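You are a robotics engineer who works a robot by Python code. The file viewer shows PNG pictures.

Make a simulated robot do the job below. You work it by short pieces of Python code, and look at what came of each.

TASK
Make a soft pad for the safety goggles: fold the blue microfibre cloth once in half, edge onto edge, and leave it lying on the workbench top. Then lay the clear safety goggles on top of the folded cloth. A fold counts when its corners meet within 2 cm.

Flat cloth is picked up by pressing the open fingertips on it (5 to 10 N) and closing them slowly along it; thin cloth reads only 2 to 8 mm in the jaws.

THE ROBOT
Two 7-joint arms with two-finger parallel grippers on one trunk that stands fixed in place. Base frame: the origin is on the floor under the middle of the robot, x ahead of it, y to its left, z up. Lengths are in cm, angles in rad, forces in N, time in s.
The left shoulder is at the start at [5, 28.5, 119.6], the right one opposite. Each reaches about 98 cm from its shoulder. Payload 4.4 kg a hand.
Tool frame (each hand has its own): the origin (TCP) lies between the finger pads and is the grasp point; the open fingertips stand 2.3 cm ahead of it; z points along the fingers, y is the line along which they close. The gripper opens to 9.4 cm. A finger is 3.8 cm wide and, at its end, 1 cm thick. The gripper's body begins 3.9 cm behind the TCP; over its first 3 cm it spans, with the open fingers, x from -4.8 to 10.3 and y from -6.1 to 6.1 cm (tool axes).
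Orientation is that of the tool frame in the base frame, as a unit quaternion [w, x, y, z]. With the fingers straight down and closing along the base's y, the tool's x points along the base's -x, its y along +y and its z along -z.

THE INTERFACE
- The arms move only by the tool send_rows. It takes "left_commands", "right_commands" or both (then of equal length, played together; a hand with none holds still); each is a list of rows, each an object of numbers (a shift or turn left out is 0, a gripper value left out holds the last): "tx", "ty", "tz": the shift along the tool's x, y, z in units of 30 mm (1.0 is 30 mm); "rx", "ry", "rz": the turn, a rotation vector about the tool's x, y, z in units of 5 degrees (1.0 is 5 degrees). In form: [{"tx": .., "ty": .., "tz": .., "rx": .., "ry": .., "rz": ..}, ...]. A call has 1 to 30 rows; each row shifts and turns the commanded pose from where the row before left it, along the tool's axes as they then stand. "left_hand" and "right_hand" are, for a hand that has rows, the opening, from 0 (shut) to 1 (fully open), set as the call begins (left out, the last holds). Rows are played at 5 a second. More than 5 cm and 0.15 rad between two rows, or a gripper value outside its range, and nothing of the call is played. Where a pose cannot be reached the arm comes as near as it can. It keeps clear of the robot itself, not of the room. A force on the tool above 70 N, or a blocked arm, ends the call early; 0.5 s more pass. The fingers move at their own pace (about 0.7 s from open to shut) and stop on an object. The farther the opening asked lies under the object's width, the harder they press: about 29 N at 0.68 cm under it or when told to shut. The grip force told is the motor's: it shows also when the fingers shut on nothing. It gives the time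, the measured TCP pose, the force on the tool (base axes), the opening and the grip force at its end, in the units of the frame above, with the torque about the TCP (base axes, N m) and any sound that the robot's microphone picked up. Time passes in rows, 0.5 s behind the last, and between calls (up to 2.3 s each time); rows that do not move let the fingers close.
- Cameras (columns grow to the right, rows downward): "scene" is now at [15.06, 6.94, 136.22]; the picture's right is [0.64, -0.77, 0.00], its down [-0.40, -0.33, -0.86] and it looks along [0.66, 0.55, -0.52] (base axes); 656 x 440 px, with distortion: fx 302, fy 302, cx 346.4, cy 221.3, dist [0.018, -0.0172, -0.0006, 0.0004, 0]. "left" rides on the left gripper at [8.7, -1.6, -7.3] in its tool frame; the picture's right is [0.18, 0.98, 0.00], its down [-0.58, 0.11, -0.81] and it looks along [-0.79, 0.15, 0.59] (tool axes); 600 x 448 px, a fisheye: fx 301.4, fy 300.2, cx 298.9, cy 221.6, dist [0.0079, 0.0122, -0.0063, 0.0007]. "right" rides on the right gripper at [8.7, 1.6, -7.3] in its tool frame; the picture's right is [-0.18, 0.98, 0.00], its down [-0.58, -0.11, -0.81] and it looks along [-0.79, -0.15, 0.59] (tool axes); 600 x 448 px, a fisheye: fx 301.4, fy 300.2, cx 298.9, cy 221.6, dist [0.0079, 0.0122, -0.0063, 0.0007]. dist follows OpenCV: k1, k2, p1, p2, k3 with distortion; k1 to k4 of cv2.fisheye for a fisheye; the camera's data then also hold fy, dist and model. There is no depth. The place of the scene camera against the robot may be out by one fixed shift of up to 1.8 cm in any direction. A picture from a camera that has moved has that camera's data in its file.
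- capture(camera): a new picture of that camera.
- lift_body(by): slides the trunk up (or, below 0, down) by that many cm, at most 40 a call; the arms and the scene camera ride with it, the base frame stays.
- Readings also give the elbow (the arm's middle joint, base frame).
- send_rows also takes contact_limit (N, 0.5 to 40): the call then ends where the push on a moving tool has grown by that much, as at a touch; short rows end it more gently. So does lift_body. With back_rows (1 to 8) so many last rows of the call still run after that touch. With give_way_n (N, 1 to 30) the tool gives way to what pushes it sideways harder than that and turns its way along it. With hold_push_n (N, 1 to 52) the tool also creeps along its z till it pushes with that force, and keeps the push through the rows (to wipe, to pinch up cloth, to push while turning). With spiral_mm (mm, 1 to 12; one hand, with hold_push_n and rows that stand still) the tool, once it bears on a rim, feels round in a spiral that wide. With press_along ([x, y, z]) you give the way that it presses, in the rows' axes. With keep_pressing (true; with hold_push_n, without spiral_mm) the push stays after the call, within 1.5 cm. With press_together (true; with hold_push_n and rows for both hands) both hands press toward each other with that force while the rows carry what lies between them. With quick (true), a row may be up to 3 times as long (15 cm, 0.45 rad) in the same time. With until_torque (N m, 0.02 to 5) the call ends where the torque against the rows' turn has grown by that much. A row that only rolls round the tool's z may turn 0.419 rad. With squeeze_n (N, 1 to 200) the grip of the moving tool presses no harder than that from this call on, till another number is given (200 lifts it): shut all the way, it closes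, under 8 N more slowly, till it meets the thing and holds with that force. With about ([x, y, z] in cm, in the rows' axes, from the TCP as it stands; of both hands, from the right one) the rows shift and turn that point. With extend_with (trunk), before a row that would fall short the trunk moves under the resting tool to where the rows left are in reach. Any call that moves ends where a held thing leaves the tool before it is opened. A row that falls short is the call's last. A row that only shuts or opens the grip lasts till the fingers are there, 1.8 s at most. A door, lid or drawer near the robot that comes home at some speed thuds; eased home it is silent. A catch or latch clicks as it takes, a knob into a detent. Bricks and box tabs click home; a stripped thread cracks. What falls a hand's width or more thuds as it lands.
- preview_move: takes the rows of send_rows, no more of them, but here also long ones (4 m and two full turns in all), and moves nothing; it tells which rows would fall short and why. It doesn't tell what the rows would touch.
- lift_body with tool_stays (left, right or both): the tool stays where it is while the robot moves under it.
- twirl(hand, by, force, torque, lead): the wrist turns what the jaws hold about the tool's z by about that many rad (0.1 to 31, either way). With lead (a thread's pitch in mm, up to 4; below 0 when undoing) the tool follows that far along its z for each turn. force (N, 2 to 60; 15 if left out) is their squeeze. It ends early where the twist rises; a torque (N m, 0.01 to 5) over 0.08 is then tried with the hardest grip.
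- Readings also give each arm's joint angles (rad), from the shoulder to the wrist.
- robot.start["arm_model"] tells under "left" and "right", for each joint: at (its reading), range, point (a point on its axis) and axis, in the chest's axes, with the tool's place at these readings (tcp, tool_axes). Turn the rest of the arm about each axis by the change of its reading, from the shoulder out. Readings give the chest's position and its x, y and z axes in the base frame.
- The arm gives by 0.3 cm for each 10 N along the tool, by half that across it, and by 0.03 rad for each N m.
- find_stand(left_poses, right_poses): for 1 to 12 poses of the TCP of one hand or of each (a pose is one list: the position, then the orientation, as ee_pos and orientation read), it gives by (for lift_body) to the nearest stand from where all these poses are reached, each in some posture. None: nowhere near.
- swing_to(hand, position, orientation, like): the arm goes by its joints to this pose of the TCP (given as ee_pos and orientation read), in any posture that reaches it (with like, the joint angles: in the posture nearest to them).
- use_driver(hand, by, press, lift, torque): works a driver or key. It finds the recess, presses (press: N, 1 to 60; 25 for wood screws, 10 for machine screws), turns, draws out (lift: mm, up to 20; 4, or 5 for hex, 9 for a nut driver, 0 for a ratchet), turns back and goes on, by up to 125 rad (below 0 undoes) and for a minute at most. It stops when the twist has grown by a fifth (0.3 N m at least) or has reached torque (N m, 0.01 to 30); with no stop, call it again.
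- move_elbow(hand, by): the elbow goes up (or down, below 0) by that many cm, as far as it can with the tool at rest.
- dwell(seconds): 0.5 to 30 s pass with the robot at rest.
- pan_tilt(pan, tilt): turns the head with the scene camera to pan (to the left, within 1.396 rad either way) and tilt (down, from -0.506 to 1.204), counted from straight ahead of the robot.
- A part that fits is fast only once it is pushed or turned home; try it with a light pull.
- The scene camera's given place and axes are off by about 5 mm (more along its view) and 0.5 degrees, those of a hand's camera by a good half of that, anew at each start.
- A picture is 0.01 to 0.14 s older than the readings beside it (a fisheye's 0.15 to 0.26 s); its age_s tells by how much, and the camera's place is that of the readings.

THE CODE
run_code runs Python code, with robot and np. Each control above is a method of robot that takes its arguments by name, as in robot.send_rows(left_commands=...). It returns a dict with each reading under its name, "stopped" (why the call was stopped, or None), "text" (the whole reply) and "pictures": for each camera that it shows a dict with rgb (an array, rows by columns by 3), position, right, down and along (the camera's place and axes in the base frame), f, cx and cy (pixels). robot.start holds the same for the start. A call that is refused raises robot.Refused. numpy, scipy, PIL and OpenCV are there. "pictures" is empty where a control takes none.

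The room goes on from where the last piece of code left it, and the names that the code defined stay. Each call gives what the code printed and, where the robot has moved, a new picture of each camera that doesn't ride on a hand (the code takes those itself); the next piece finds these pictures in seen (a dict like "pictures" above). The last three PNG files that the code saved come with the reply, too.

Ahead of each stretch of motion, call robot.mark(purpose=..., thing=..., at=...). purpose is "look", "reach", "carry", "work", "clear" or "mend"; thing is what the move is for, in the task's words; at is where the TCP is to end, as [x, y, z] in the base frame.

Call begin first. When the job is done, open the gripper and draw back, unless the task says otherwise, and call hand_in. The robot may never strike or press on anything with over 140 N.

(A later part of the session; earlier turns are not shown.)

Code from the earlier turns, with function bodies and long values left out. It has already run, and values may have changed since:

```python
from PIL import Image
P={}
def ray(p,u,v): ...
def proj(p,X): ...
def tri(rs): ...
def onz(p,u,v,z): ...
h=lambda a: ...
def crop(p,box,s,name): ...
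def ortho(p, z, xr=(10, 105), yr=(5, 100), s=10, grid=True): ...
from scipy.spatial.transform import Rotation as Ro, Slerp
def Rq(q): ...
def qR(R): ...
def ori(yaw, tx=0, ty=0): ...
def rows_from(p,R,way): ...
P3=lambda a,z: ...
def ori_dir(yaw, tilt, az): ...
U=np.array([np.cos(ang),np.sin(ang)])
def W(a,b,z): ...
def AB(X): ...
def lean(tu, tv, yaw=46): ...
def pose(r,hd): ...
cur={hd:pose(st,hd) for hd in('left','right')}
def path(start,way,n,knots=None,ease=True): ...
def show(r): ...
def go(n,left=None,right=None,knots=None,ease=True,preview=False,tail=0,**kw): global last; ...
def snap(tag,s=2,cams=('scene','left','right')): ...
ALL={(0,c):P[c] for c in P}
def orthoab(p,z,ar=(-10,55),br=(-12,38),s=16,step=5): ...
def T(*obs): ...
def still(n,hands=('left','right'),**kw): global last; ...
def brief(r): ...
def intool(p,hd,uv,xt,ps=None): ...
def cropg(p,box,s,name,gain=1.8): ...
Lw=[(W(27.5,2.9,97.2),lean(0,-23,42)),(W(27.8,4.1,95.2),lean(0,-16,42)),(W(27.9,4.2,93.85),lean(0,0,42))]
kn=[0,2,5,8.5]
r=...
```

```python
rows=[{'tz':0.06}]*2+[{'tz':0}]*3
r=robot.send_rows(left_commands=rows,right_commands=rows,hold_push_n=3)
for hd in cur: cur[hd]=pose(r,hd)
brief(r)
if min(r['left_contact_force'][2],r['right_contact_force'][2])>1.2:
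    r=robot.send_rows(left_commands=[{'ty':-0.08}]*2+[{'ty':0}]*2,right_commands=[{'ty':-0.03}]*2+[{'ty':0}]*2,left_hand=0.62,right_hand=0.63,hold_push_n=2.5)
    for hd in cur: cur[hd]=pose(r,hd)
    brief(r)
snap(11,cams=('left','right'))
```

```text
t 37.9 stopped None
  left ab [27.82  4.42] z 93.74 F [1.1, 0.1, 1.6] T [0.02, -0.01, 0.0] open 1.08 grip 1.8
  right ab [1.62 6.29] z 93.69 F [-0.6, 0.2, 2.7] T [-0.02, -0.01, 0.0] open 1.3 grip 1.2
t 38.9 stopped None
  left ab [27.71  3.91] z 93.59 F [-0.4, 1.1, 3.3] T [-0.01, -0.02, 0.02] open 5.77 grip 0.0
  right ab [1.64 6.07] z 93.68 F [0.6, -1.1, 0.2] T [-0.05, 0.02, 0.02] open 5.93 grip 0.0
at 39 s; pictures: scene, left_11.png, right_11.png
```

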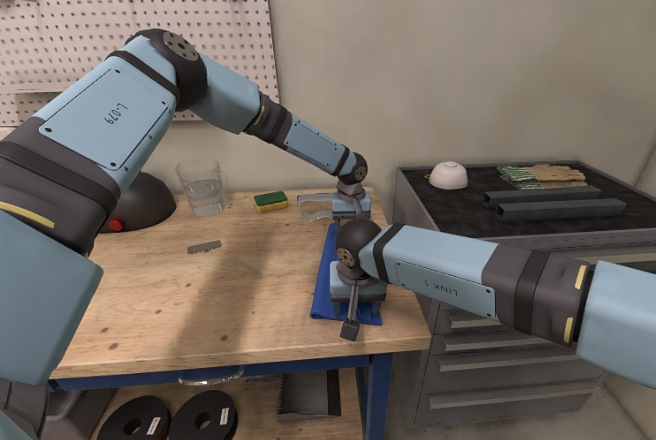

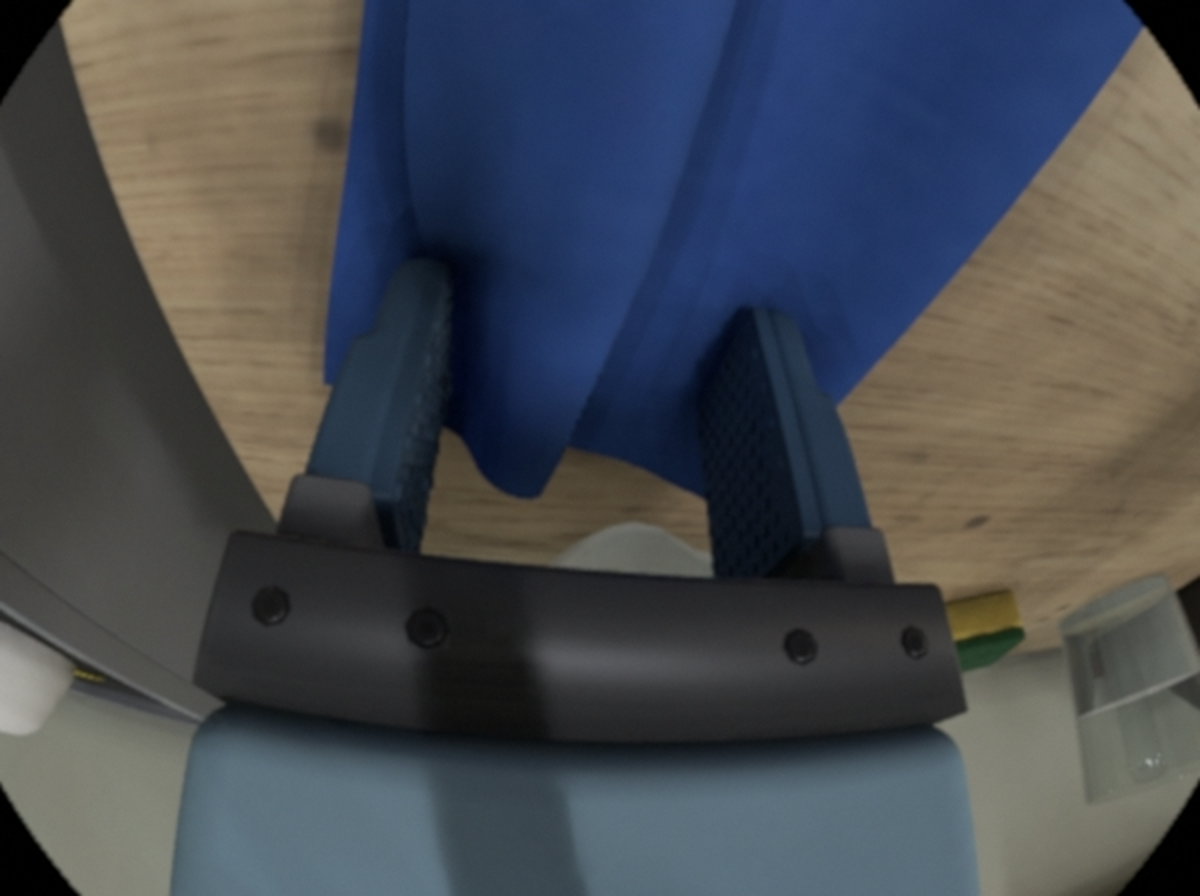

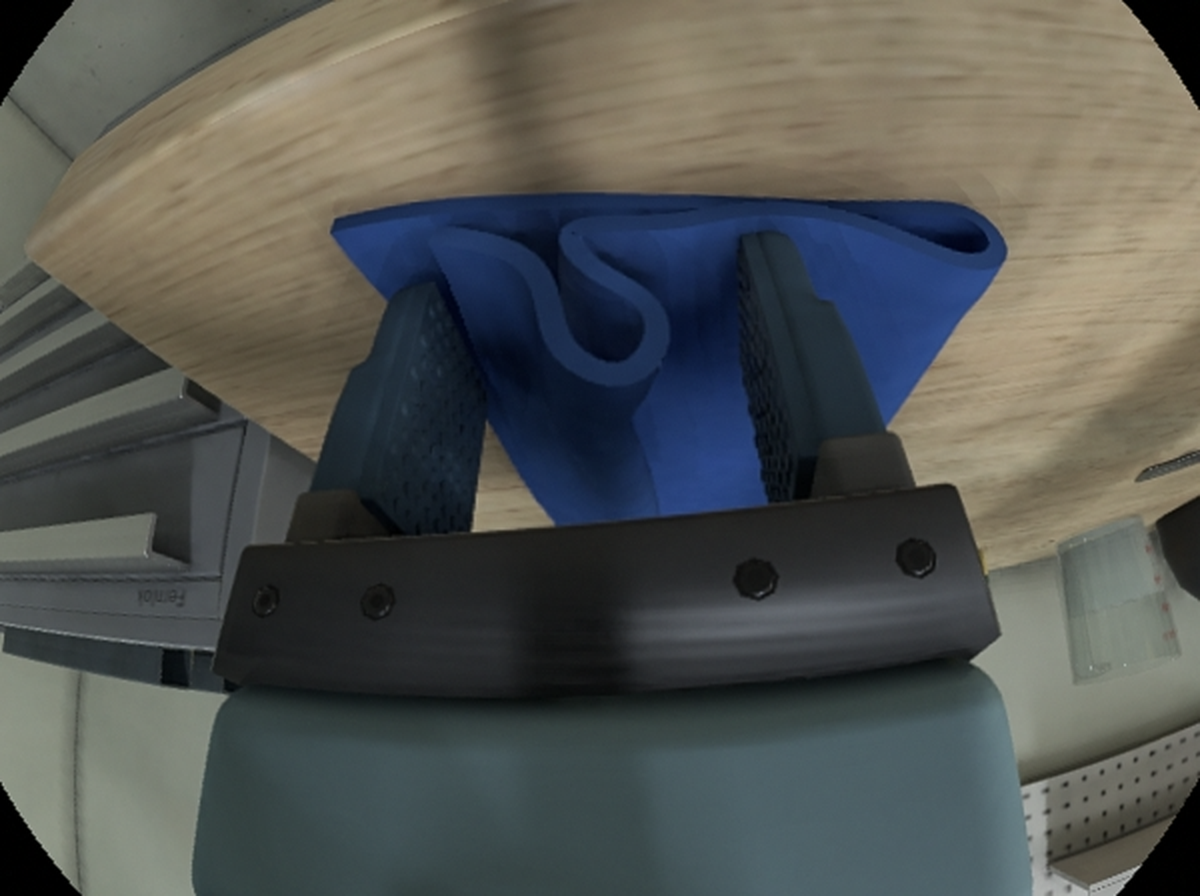

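```python
def ona(p,uv,a):
    o,d=ray(p,*h(uv)); t=(a-AB(o)[0])/(d[:2]@U); X=o+t*d; return np.r_[AB(X),X[2]]
print('left lower corner',AB(onz(P['left'],*h((324,383)),90.9)))
for uv in [(365,0),(408,50),(405,150),(415,230)]: print(uv,AB(onz(P['left'],*h(uv),91.2)))
for a in (30.7,31.3): print(np.array([ona(P['left'],uv,a) for uv in [(440,428),(462,437),(485,478),(530,497),(552,475),(570,448),(640,465),(703,495)]]))
print('right lower corner',AB(onz(P['right'],*h((331,230)),90.9)))
for a in (-1.7,-1.3):
    q=np.array([ona(P['right'],uv,a) for uv in [(431,238),(480,238),(525,260),(548,310),(570,358),(615,375),(655,345),(645,303),(600,275),(570,240),(590,222),(680,217),(780,207)]]); print(q[:,1:].round(1).tolist(),np.cumsum(np.linalg.norm(np.diff(q,axis=0),axis=1)))
cropg(P['left'],(140,0,450,270),4,'a.png')
cropg(P['right'],(150,60,520,270),4,'b.png')
Image.fromarray(np.hstack([orthoab(P['left'],91.1,ar=(-8,40),br=(-10,25),s=20),orthoab(P['right'],91.1,ar=(-8,40),br=(-10,25),s=20)])).save('c.png')
```

```text
left lower corner [30.58 -2.95]
(365, 0) [20.98 -0.37]
(408, 50) [21.88  0.3 ]
(405, 150) [23.77  0.14]
(415, 230) [25.52  0.19]
[[30.7   0.42 92.05]
 [30.7   1.   92.29]
 [30.7   1.69 93.42]
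 [30.7   2.77 93.86]
 [30.7   3.24 93.22]
 [30.7   3.64 92.41]
 [30.7   5.34 92.78]
 [30.7   6.83 93.55]]
[[31.3   0.29 91.6 ]
 [31.3   0.9  91.84]
 [31.3   1.63 93.04]
 [31.3   2.75 93.5 ]
 [31.3   3.25 92.83]
 [31.3   3.68 91.97]
 [31.3   5.46 92.37]
 [31.3   7.03 93.17]]
right lower corner [-2.07  2.01]
[[4.1, 91.6], [5.0, 91.9], [5.8, 92.7], [6.2, 93.7], [6.5, 94.6], [7.1, 95.0], [7.7, 94.6], [7.6, 93.9], [7.0, 93.3], [6.6, 92.4], [6.9, 92.1], [8.3, 92.4], [9.8, 92.5]] [ 1.01  2.1   3.24  4.17  4.88  5.54  6.25  7.14  8.07  8.52  9.93 11.44]
[[3.8, 91.1], [4.8, 91.5], [5.7, 92.3], [6.1, 93.4], [6.4, 94.3], [7.0, 94.7], [7.6, 94.4], [7.5, 93.6], [6.9, 92.9], [6.5, 92.0], [6.8, 91.7], [8.3, 92.0], [9.9, 92.1]] [ 1.07  2.23  3.44  4.43  5.17  5.88  6.63  7.57  8.57  9.04 10.53 12.13]
at 39 s; pictures: a.png, b.png, c.png
```

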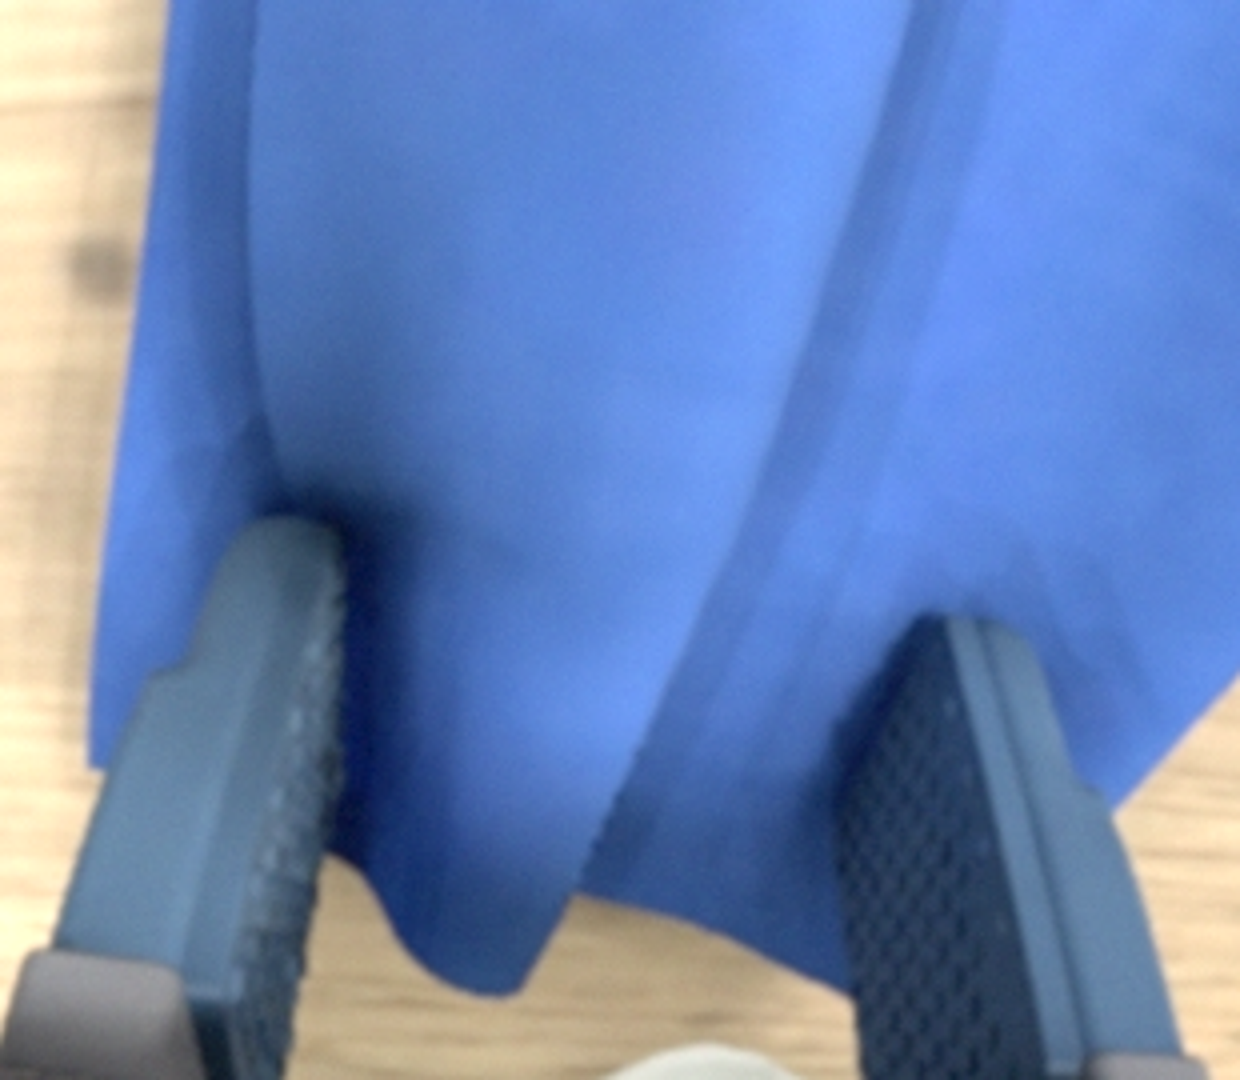

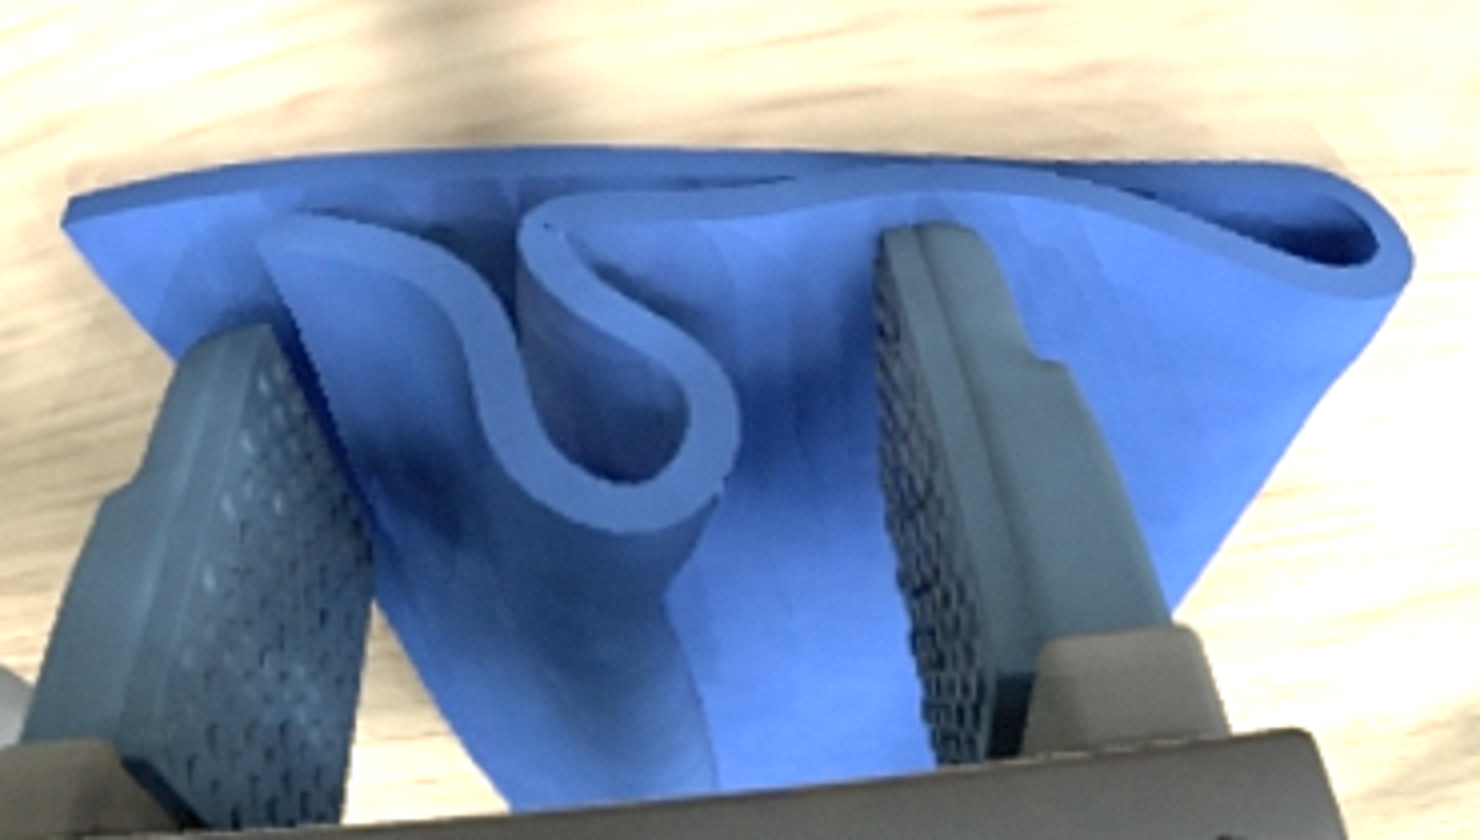

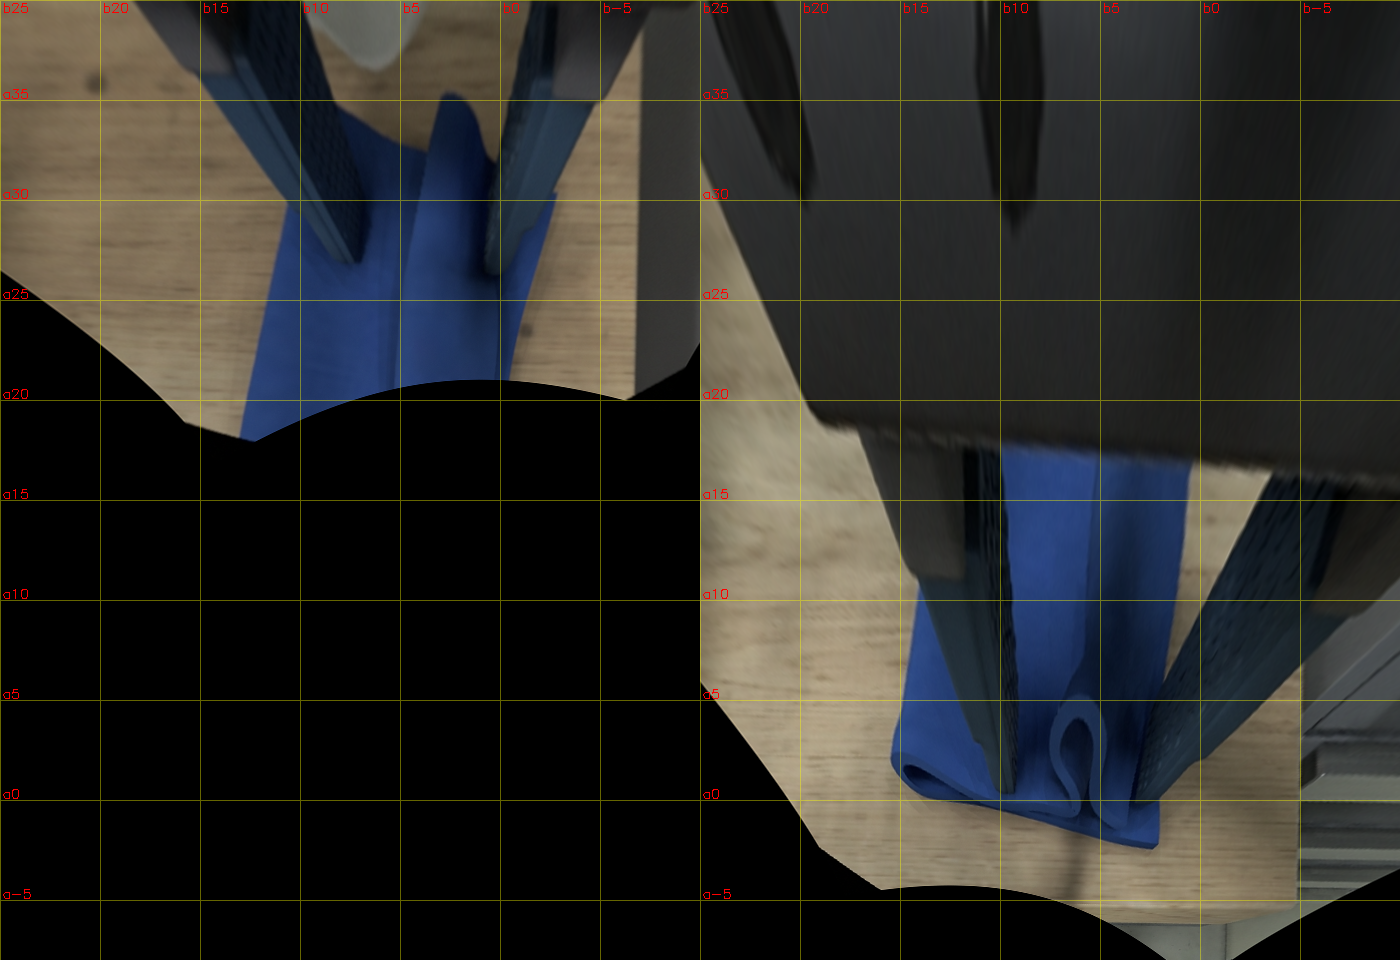

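```python
robot.mark(purpose='mend',thing='blue microfibre cloth',at=list(W(27.8,2.8,93.3)))
RL=lean(0,0,38); RR=lean(15.5,0,38)
def quiet(*a,**k):
    import io,contextlib
    with contextlib.redirect_stdout(io.StringIO()): r=go(*a,**k)
    brief(r); return r
r=quiet(2,left=[(W(27.7,3.7,94.8),lean(0,0,41))],right=[(W(1.65,6.05,95.1),lean(13,0,41))])
r=quiet(3,left=[(W(27.8,2.75,94.6),RL)],right=[(W(1.7,6.05,95.0),RR)],left_hand=0.355,right_hand=0.355)
snap(12,cams=('left','right'))
```

```text
t 39.8 stopped None
  left ab [27.81  3.76] z 94.65 F [0.6, -0.2, -0.3] T [0.01, 0.02, -0.01] open 5.78 grip 0.1
  right ab [1.67 6.09] z 95.07 F [1.0, 0.1, -0.1] T [0.01, 0.01, -0.01] open 5.93 grip 0.0
t 40.9 stopped None
  left ab [27.81  2.82] z 94.57 F [-1.0, -0.4, -0.8] T [-0.01, -0.02, -0.01] open 3.18 grip 0.1
  right ab [1.8  5.91] z 94.91 F [-0.2, 0.3, -0.2] T [-0.01, 0.0, -0.02] open 3.37 grip 0.0
at 41 s; pictures: scene, left_12.png, right_12.png
```

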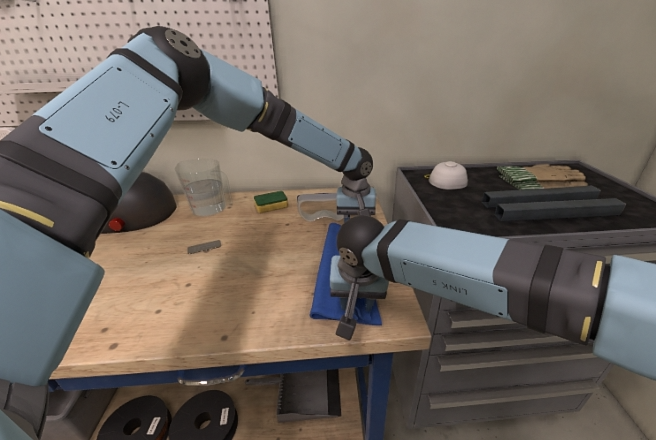

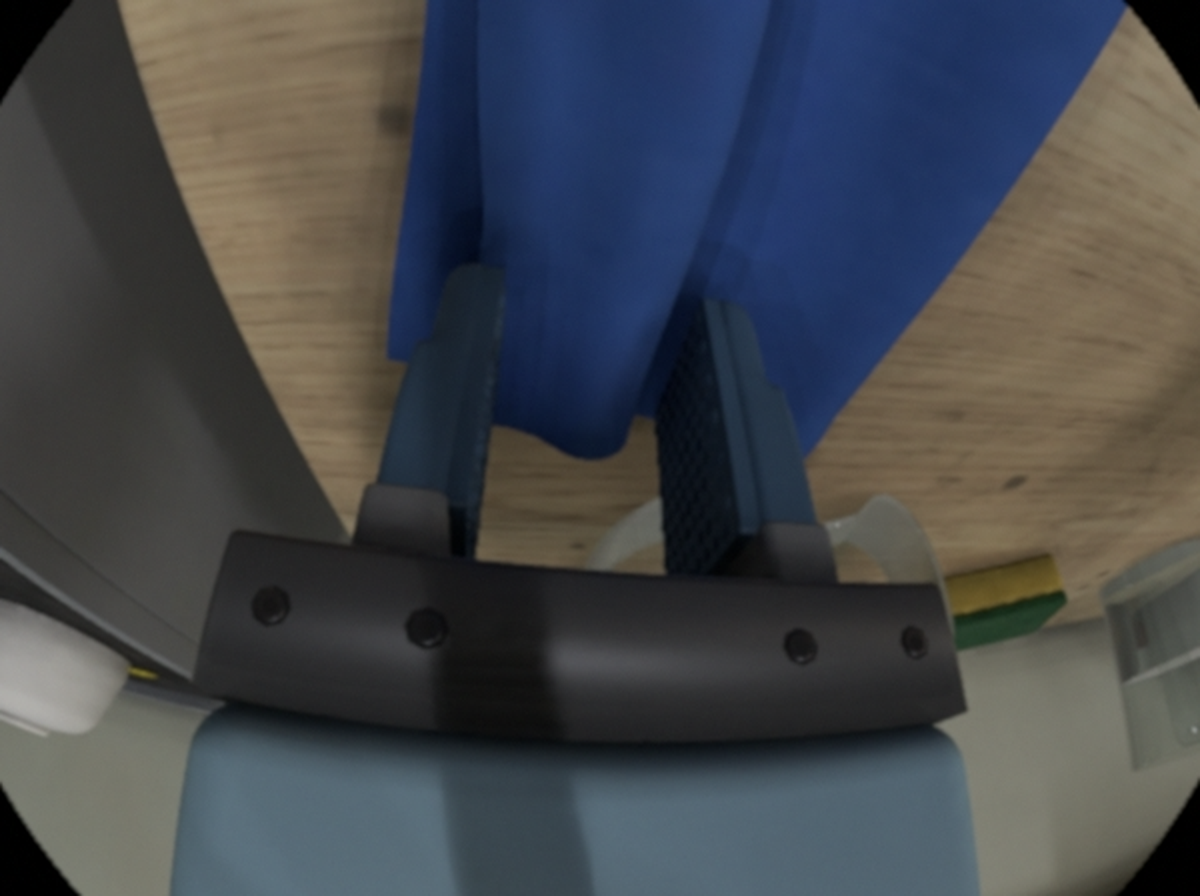

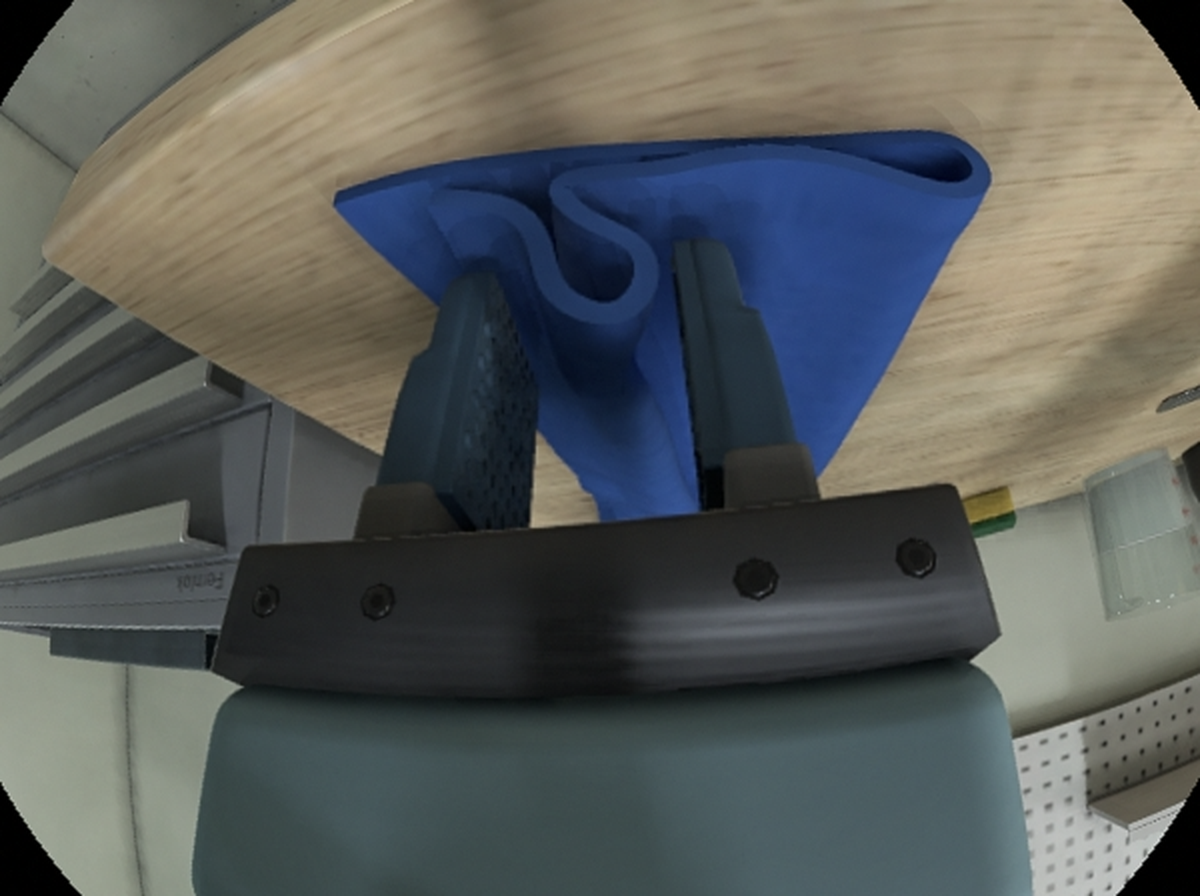

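```python
r=quiet(2,left=[(W(27.8,2.8,93.7),RL)],right=[(W(1.75,5.95,93.9),RR)])
r=still(6,hold_push_n=7); brief(r)
snap(13,cams=('left','right'))
r=robot.send_rows(left_commands=[{'ty':0.04}]*2+[{'ty':0}],right_commands=[{'ty':0.07}]*2+[{'ty':0}],left_hand=0.61,right_hand=0.62,hold_push_n=7)
for hd in cur: cur[hd]=pose(r,hd)
brief(r)
snap(14,cams=('left','right'))
Image.fromarray(np.hstack([ALL[(13,'left')]['rgb'],ALL[(13,'right')]['rgb']])).save('a.png')
```

```text
t 41.8 stopped None
  left ab [27.76  2.74] z 93.85 F [-0.1, 0.1, 1.3] T [0.0, -0.04, 0.0] open 3.58 grip 0.0
  right ab [1.77 5.95] z 93.92 F [0.0, 0.6, 0.9] T [-0.04, -0.03, -0.05] open 3.37 grip 0.0
t 43.4 stopped None
  left ab [27.76  2.63] z 93.34 F [1.5, 2.2, 5.2] T [-0.03, -0.08, 0.03] open 3.3 grip 0.0
  right ab [1.82 6.06] z 93.33 F [-1.0, -1.0, 5.2] T [-0.13, 0.02, 0.0] open 3.37 grip 0.1
t 44.6 stopped None
  left ab [27.84  3.1 ] z 93.02 F [0.6, 0.3, 2.7] T [0.06, 0.07, -0.01] open 5.67 grip 0.1
  right ab [1.83 6.51] z 93.25 F [0.3, -1.5, 6.7] T [-0.19, -0.01, 0.03] open 5.87 grip 0.1
at 45 s; pictures: scene, left_14.png, right_14.png, a.png
```

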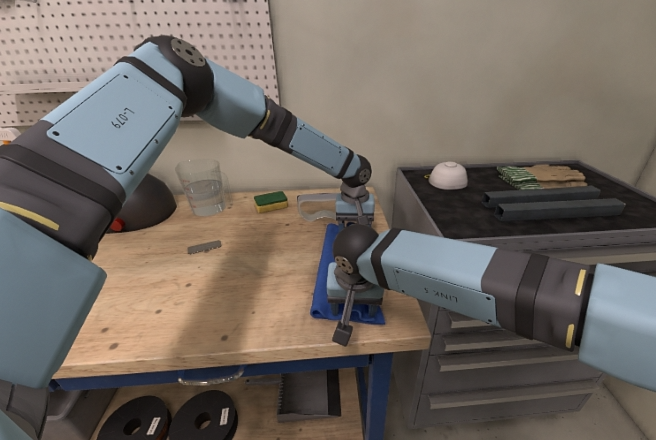

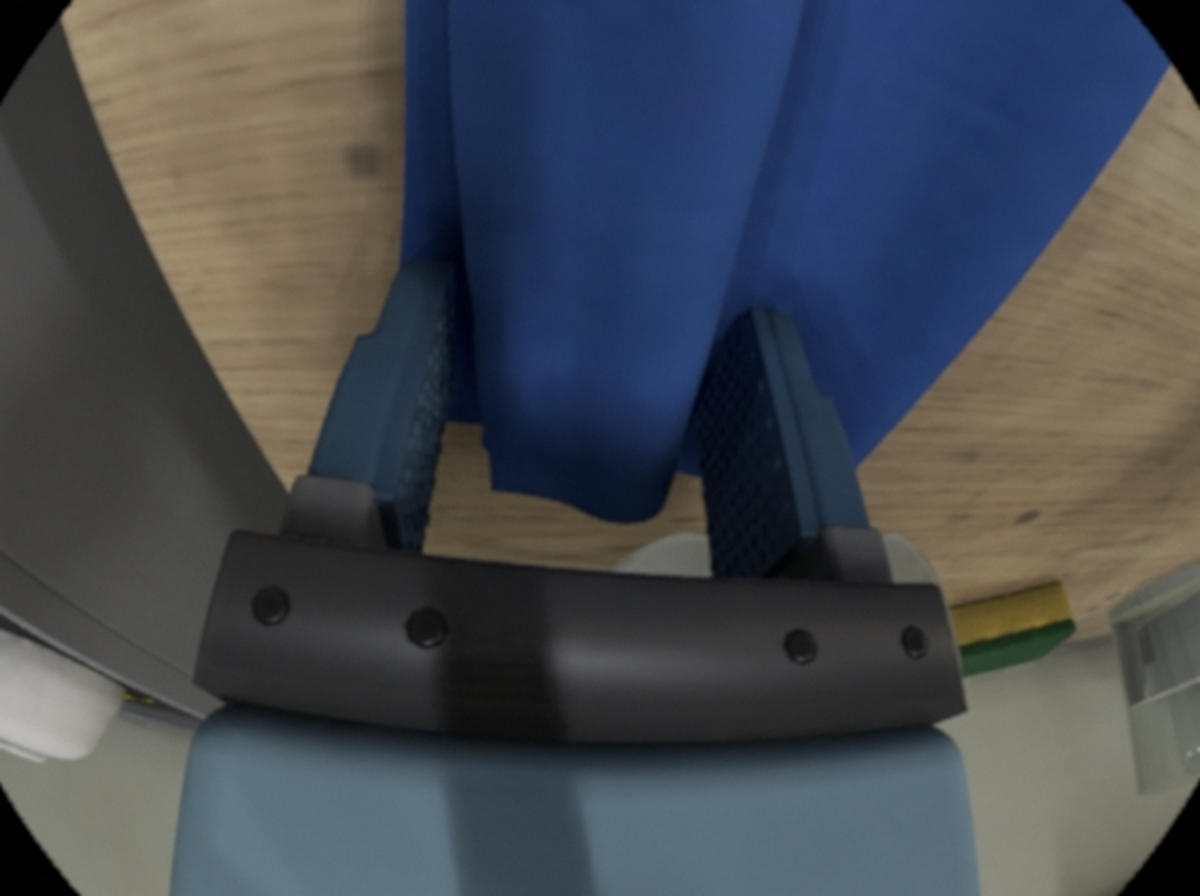

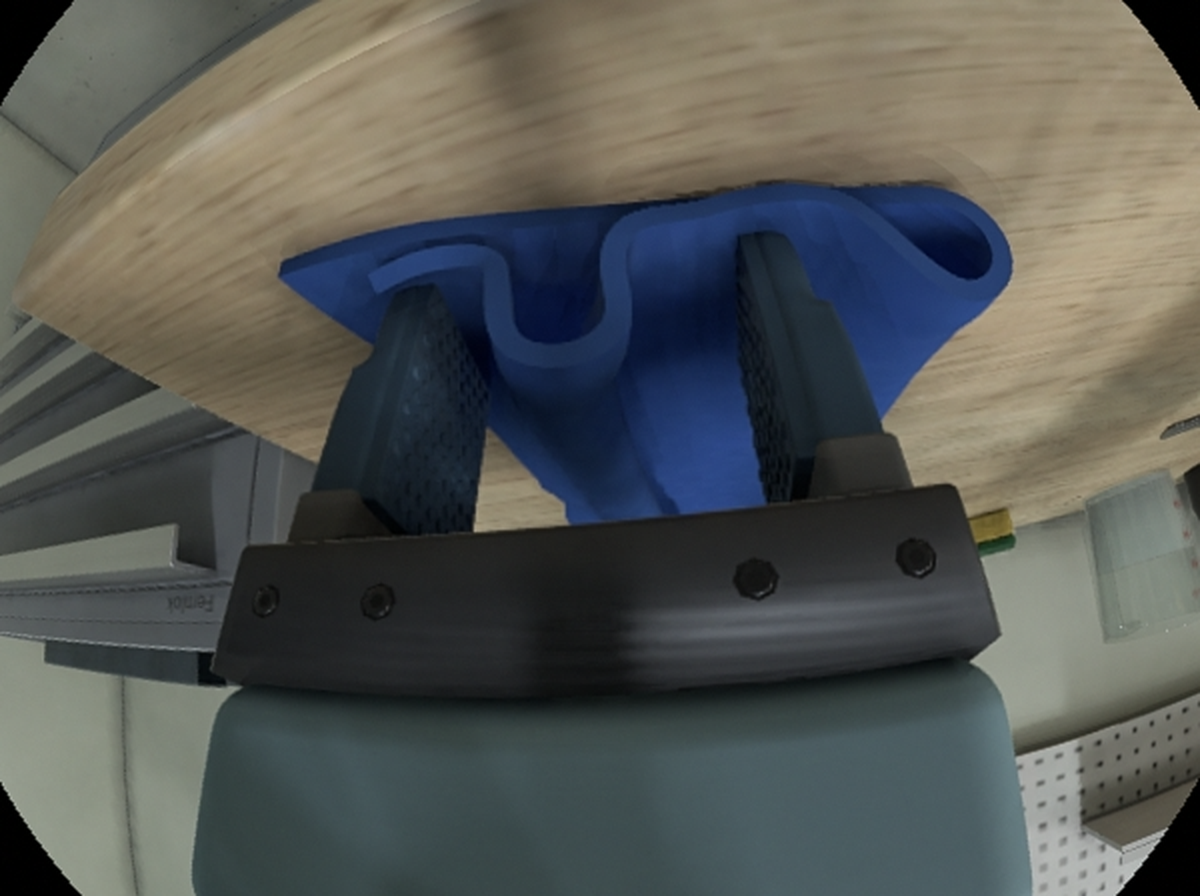

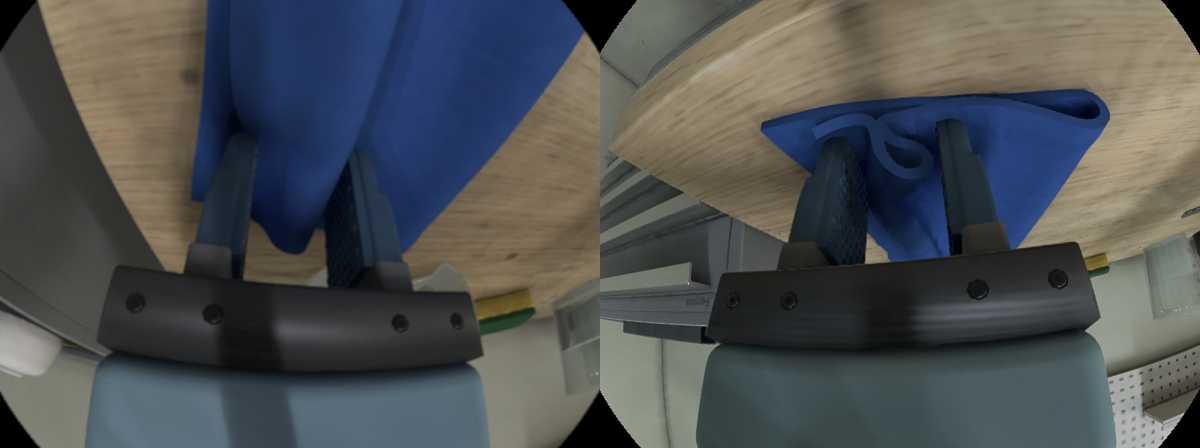

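```python
def cop(r,hd):
    R=Rq(r[hd+'_orientation']); F=R.inv().apply(r.get(hd+'_mean force',r[hd+'_contact_force'])); Tq=R.inv().apply(r[hd+'_torque'])*100
    # contact at z=+2.3 in tool frame
    y=(Tq[0]+2.3*F[1])/F[2]; x=(2.3*F[0]-Tq[1])/F[2]
    print(hd,'F tool',F,'cop x,y',round(x,2),round(y,2),'half span',round(r[hd+'_opening']/2+0.5,2))
cop(r,'left');cop(r,'right')
print('right lower corner',AB(onz(P['right'],*h((279,274)),90.9)))
for a in (-1.7,-1.3):
    q=np.array([ona(P['right'],uv,a) for uv in [(372,284),(420,262),(480,253),(497,275),(500,325),(525,352),(575,355),(612,330),(615,280),(615,240),(640,215),(760,197)]]); print(q[:,1:].round(1).tolist(),np.cumsum(np.linalg.norm(np.diff(q,axis=0),axis=1)))
for uv in [(407,0),(403,250),(450,421),(482,424)]: print('lower',uv,AB(onz(P['left'],*h(uv),90.9)))
for a in (30.7,31.3,32): print(np.array([ona(P['left'],uv,a) for uv in [(483,440),(492,490),(540,497),(625,522),(665,503),(678,472)]]).round(1).tolist())
print(T((12,'left',(590,459)),(14,'left',(625,522))))
cropg(P['left'],(140,60,450,300),4,'a.png',2.2)
cropg(P['right'],(120,60,520,270),4,'b.png')
Image.fromarray(np.hstack([orthoab(P['left'],91.1,ar=(-8,40),br=(-10,25),s=20),orthoab(P['right'],91.1,ar=(-8,40),br=(-10,25),s=20)])).save('c.png')
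```

```text
left F tool [-0.66 -0.14 -2.7 ] cop x,y 1.26 3.46 half span 3.33
right F tool [-1.15 -1.13 -6.68] cop x,y 2.06 -1.74 half span 3.44
right lower corner [-2.09  1.55]
[[3.6, 91.7], [4.6, 91.6], [5.8, 91.9], [6.1, 92.4], [6.1, 93.3], [6.5, 93.9], [7.2, 94.1], [7.7, 93.9], [7.8, 93.1], [7.9, 92.4], [8.3, 92.0], [10.0, 92.2]] [0.98 2.14 2.76 3.68 4.34 5.08 5.66 6.45 7.16 7.7  9.43]
[[3.3, 91.3], [4.3, 91.2], [5.5, 91.5], [5.9, 92.1], [5.9, 93.0], [6.3, 93.6], [7.1, 93.9], [7.6, 93.6], [7.7, 92.8], [7.8, 92.0], [8.2, 91.6], [10.1, 91.8]] [ 1.04  2.27  2.93  3.9   4.61  5.39  6.01  6.85  7.6   8.17 10.01]
lower (407, 0) [20.55 -0.19]
lower (403, 250) [25.37 -0.95]
lower (450, 421) [30.74 -0.78]
lower (482, 424) [30.84  0.05]
[[30.7, 0.2, 91.5], [30.7, 0.5, 93.0], [30.7, 1.7, 93.1], [30.7, 3.7, 93.7], [30.7, 4.6, 93.2], [30.7, 5.0, 92.3]]
[[31.3, 0.0, 91.1], [31.3, 0.4, 92.6], [31.3, 1.6, 92.8], [31.3, 3.7, 93.4], [31.3, 4.7, 92.9], [31.3, 5.1, 91.9]]
[[32.0, -0.1, 90.6], [32.0, 0.3, 92.2], [32.0, 1.6, 92.3], [32.0, 3.8, 93.0], [32.0, 4.8, 92.4], [32.0, 5.2, 91.5]]
(array([27.9 ,  3.03, 95.49]), [0.42, 0.42])
at 45 s; pictures: a.png, b.png, c.png
```

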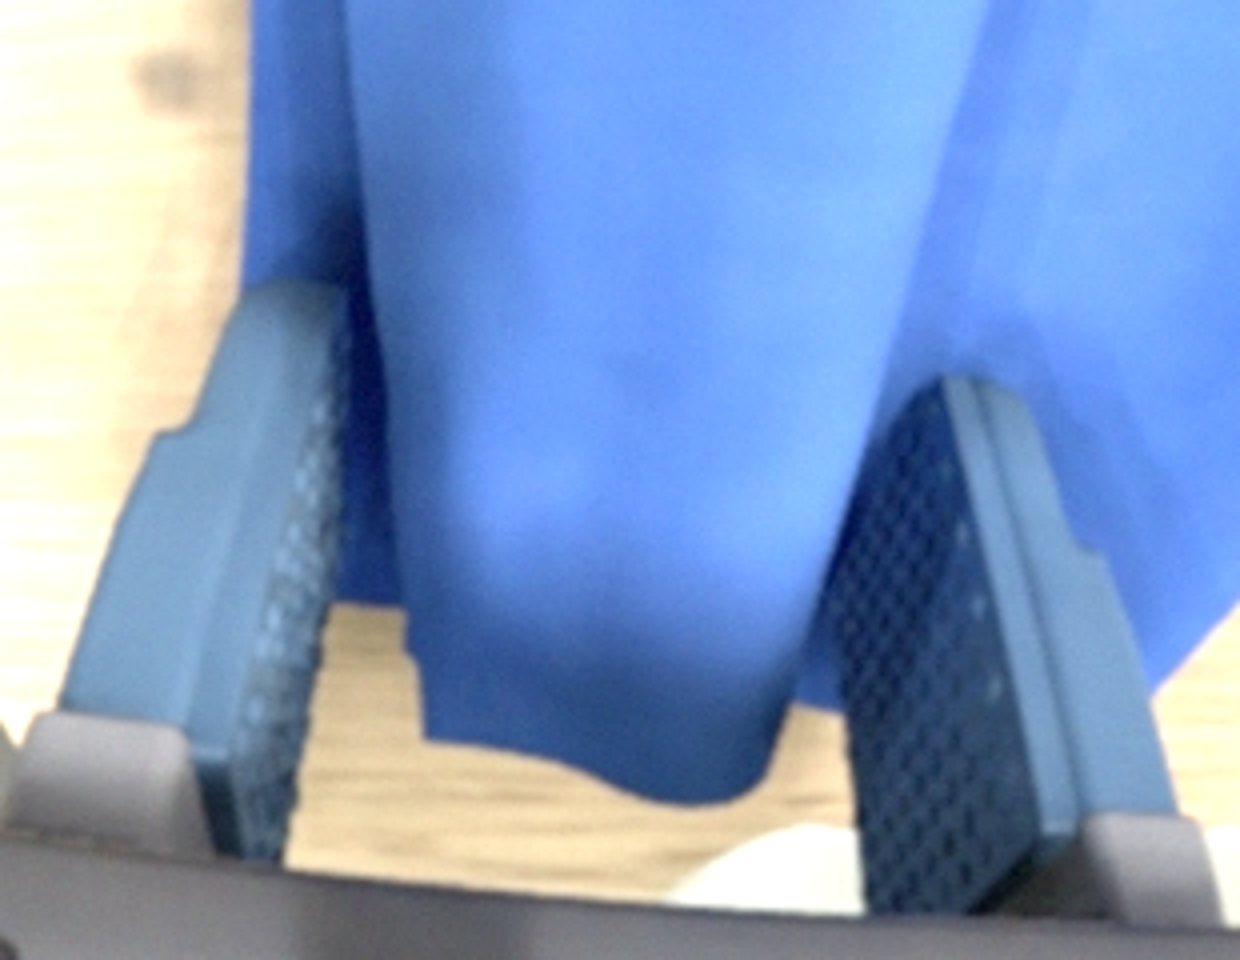

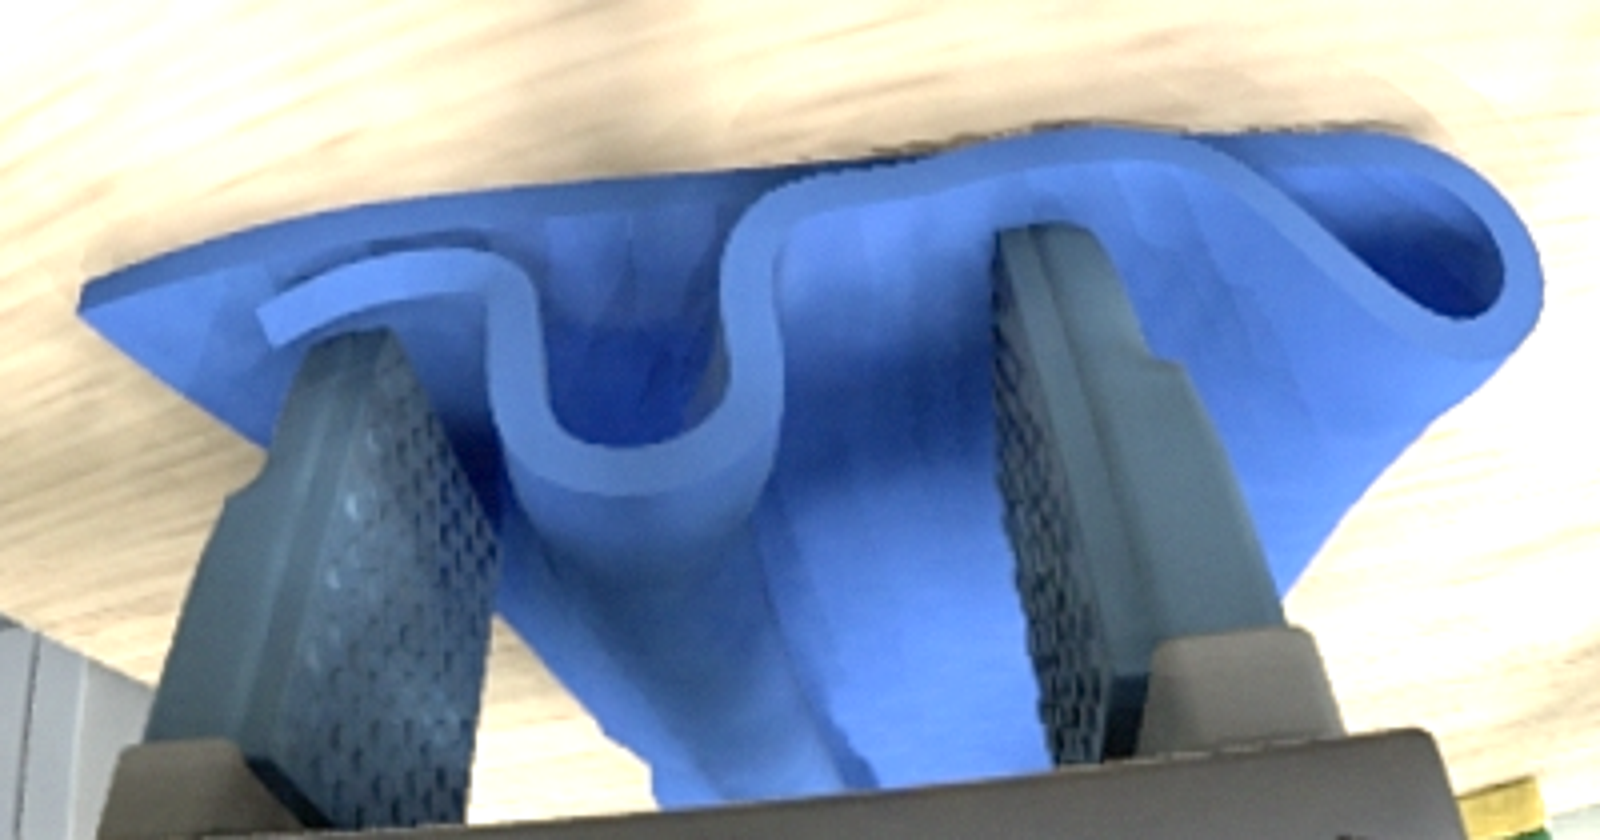

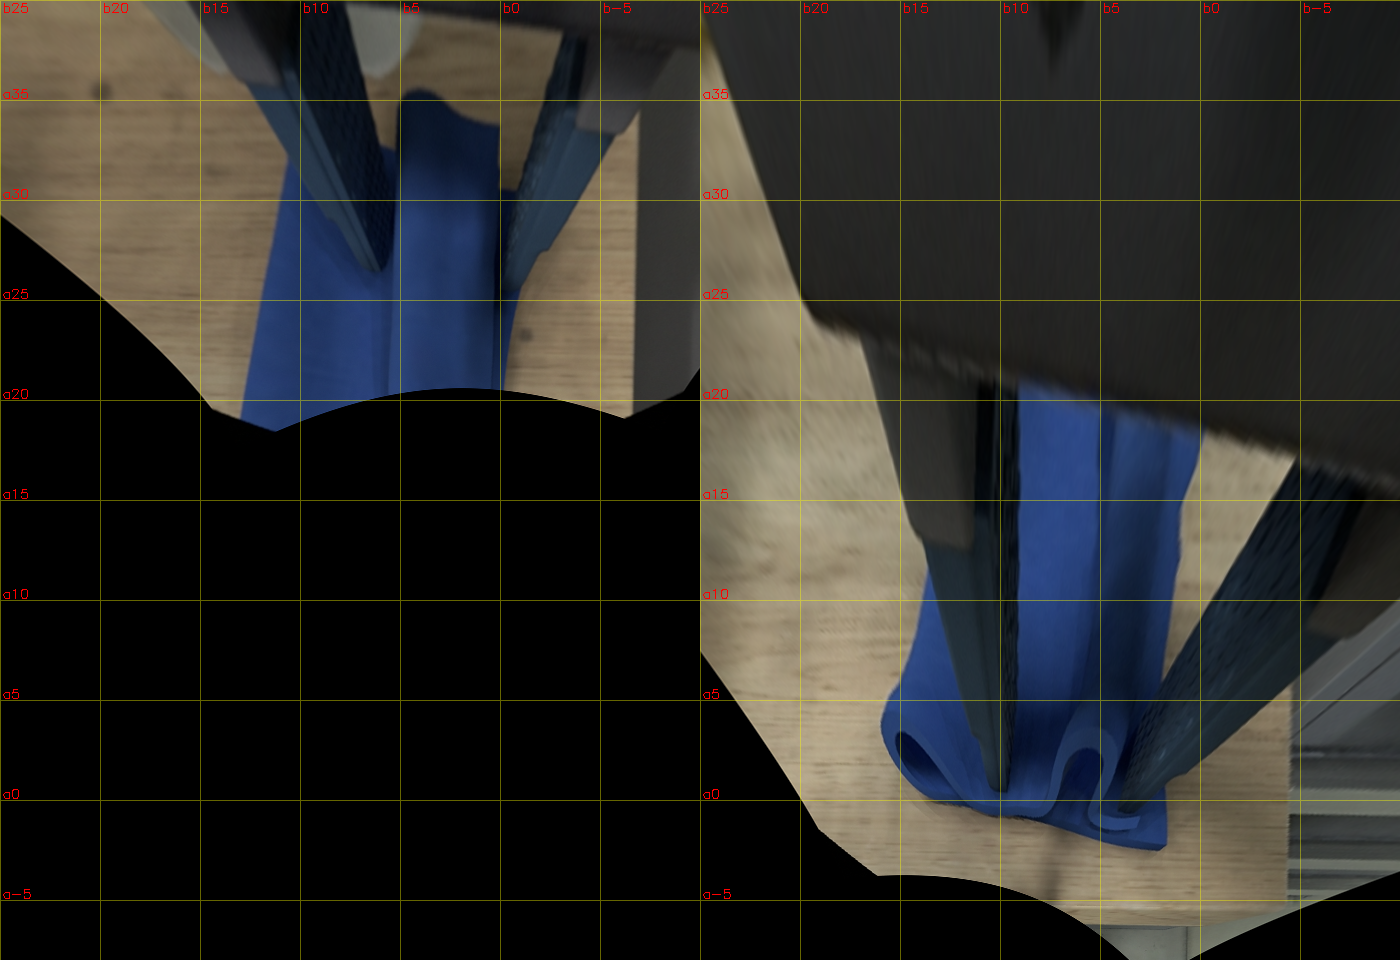

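```python
for hd in cur: print(hd,cur[hd][1].apply([0,1,0]),np.degrees(np.arcsin(cur[hd][1].apply([0,1,0])[2])))
def ori2(yaw,tu,tv): return ori(yaw)*Ro.from_rotvec([0,-np.radians(tu),0])*Ro.from_rotvec([-np.radians(tv),0,0])
print(ori2(38,17,0).apply([0,0,1]),ori2(38,0,2.3).apply([0,1,0])[2]*57.3)
RL=ori2(38,0,2.3); RR=ori2(38,17,-0.3)
robot.mark(purpose='mend',thing='blue microfibre cloth',at=list(W(27.9,4.9,92.9)))
r=quiet(2,left=[(cur['left'][0],RL)],right=[(cur['right'][0],RR)],tail=3,hold_push_n=8)
print(r.get('left_mean force'),r.get('right_mean force'),r['right_joint angles'])
cop(r,'left');cop(r,'right')
```

```text
left [-0.61  0.79 -0.  ] -0.1455264261545029
right [-0.62  0.78  0.03] 1.9952148707498147
[ 0.23  0.18 -0.96] 2.2995517121156728
t 45.9 stopped None
  left ab [27.77  2.9 ] z 92.88 F [-0.4, -1.1, 8.2] T [0.02, 0.02, 0.01] open 5.68 grip 0.1
  right ab [1.83 6.55] z 93.23 F [-1.3, 1.0, 5.2] T [0.03, 0.09, -0.02] open 5.86 grip 0.1
[1.0, -1.28, 6.18] [-1.43, -0.01, 7.23] [1.529, -0.408, -1.815, 1.173, -1.765, 1.18, -2.149]
left F tool [-0.05 -1.37 -6.24] cop x,y 0.08 0.95 half span 3.34
right F tool [-0.98  0.88 -7.25] cop x,y 1.03 0.69 half span 3.43
at 46 s; pictures: scene
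```

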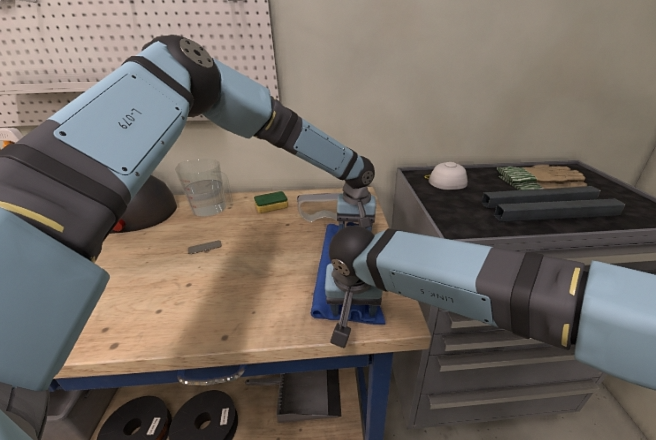

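```python
r=robot.send_rows(left_commands=[{'ty':0.36},{'ty':0.26},{'ty':0},{'ty':0}],right_commands=[{'ty':0}]*4,left_hand=1.0,right_hand=0.94,hold_push_n=8)
for hd in cur: cur[hd]=pose(r,hd)
brief(r);cop(r,'left');cop(r,'right')
snap(15,cams=('left','right'))
Image.fromarray(np.hstack([orthoab(P['left'],91.0,ar=(-8,40),br=(-10,25),s=20),orthoab(P['right'],91.0,ar=(-8,40),br=(-10,25),s=20)])).save('c.png')
```

```text
t 47.0 stopped None
  left ab [27.95  4.61] z 92.82 F [2.5, 0.0, 8.0] T [-0.15, -0.14, 0.05] open 9.36 grip 0.1
  right ab [1.92 6.44] z 93.26 F [0.0, -0.8, 8.1] T [-0.05, 0.08, -0.02] open 8.77 grip 0.1
left F tool [ 0.07 -1.87 -7.08] cop x,y -0.24 -2.28 half span 5.18
right F tool [-1.75 -0.35 -6.48] cop x,y 2.07 0.19 half span 4.88
at 47 s; pictures: scene, left_15.png, right_15.png, c.png
```

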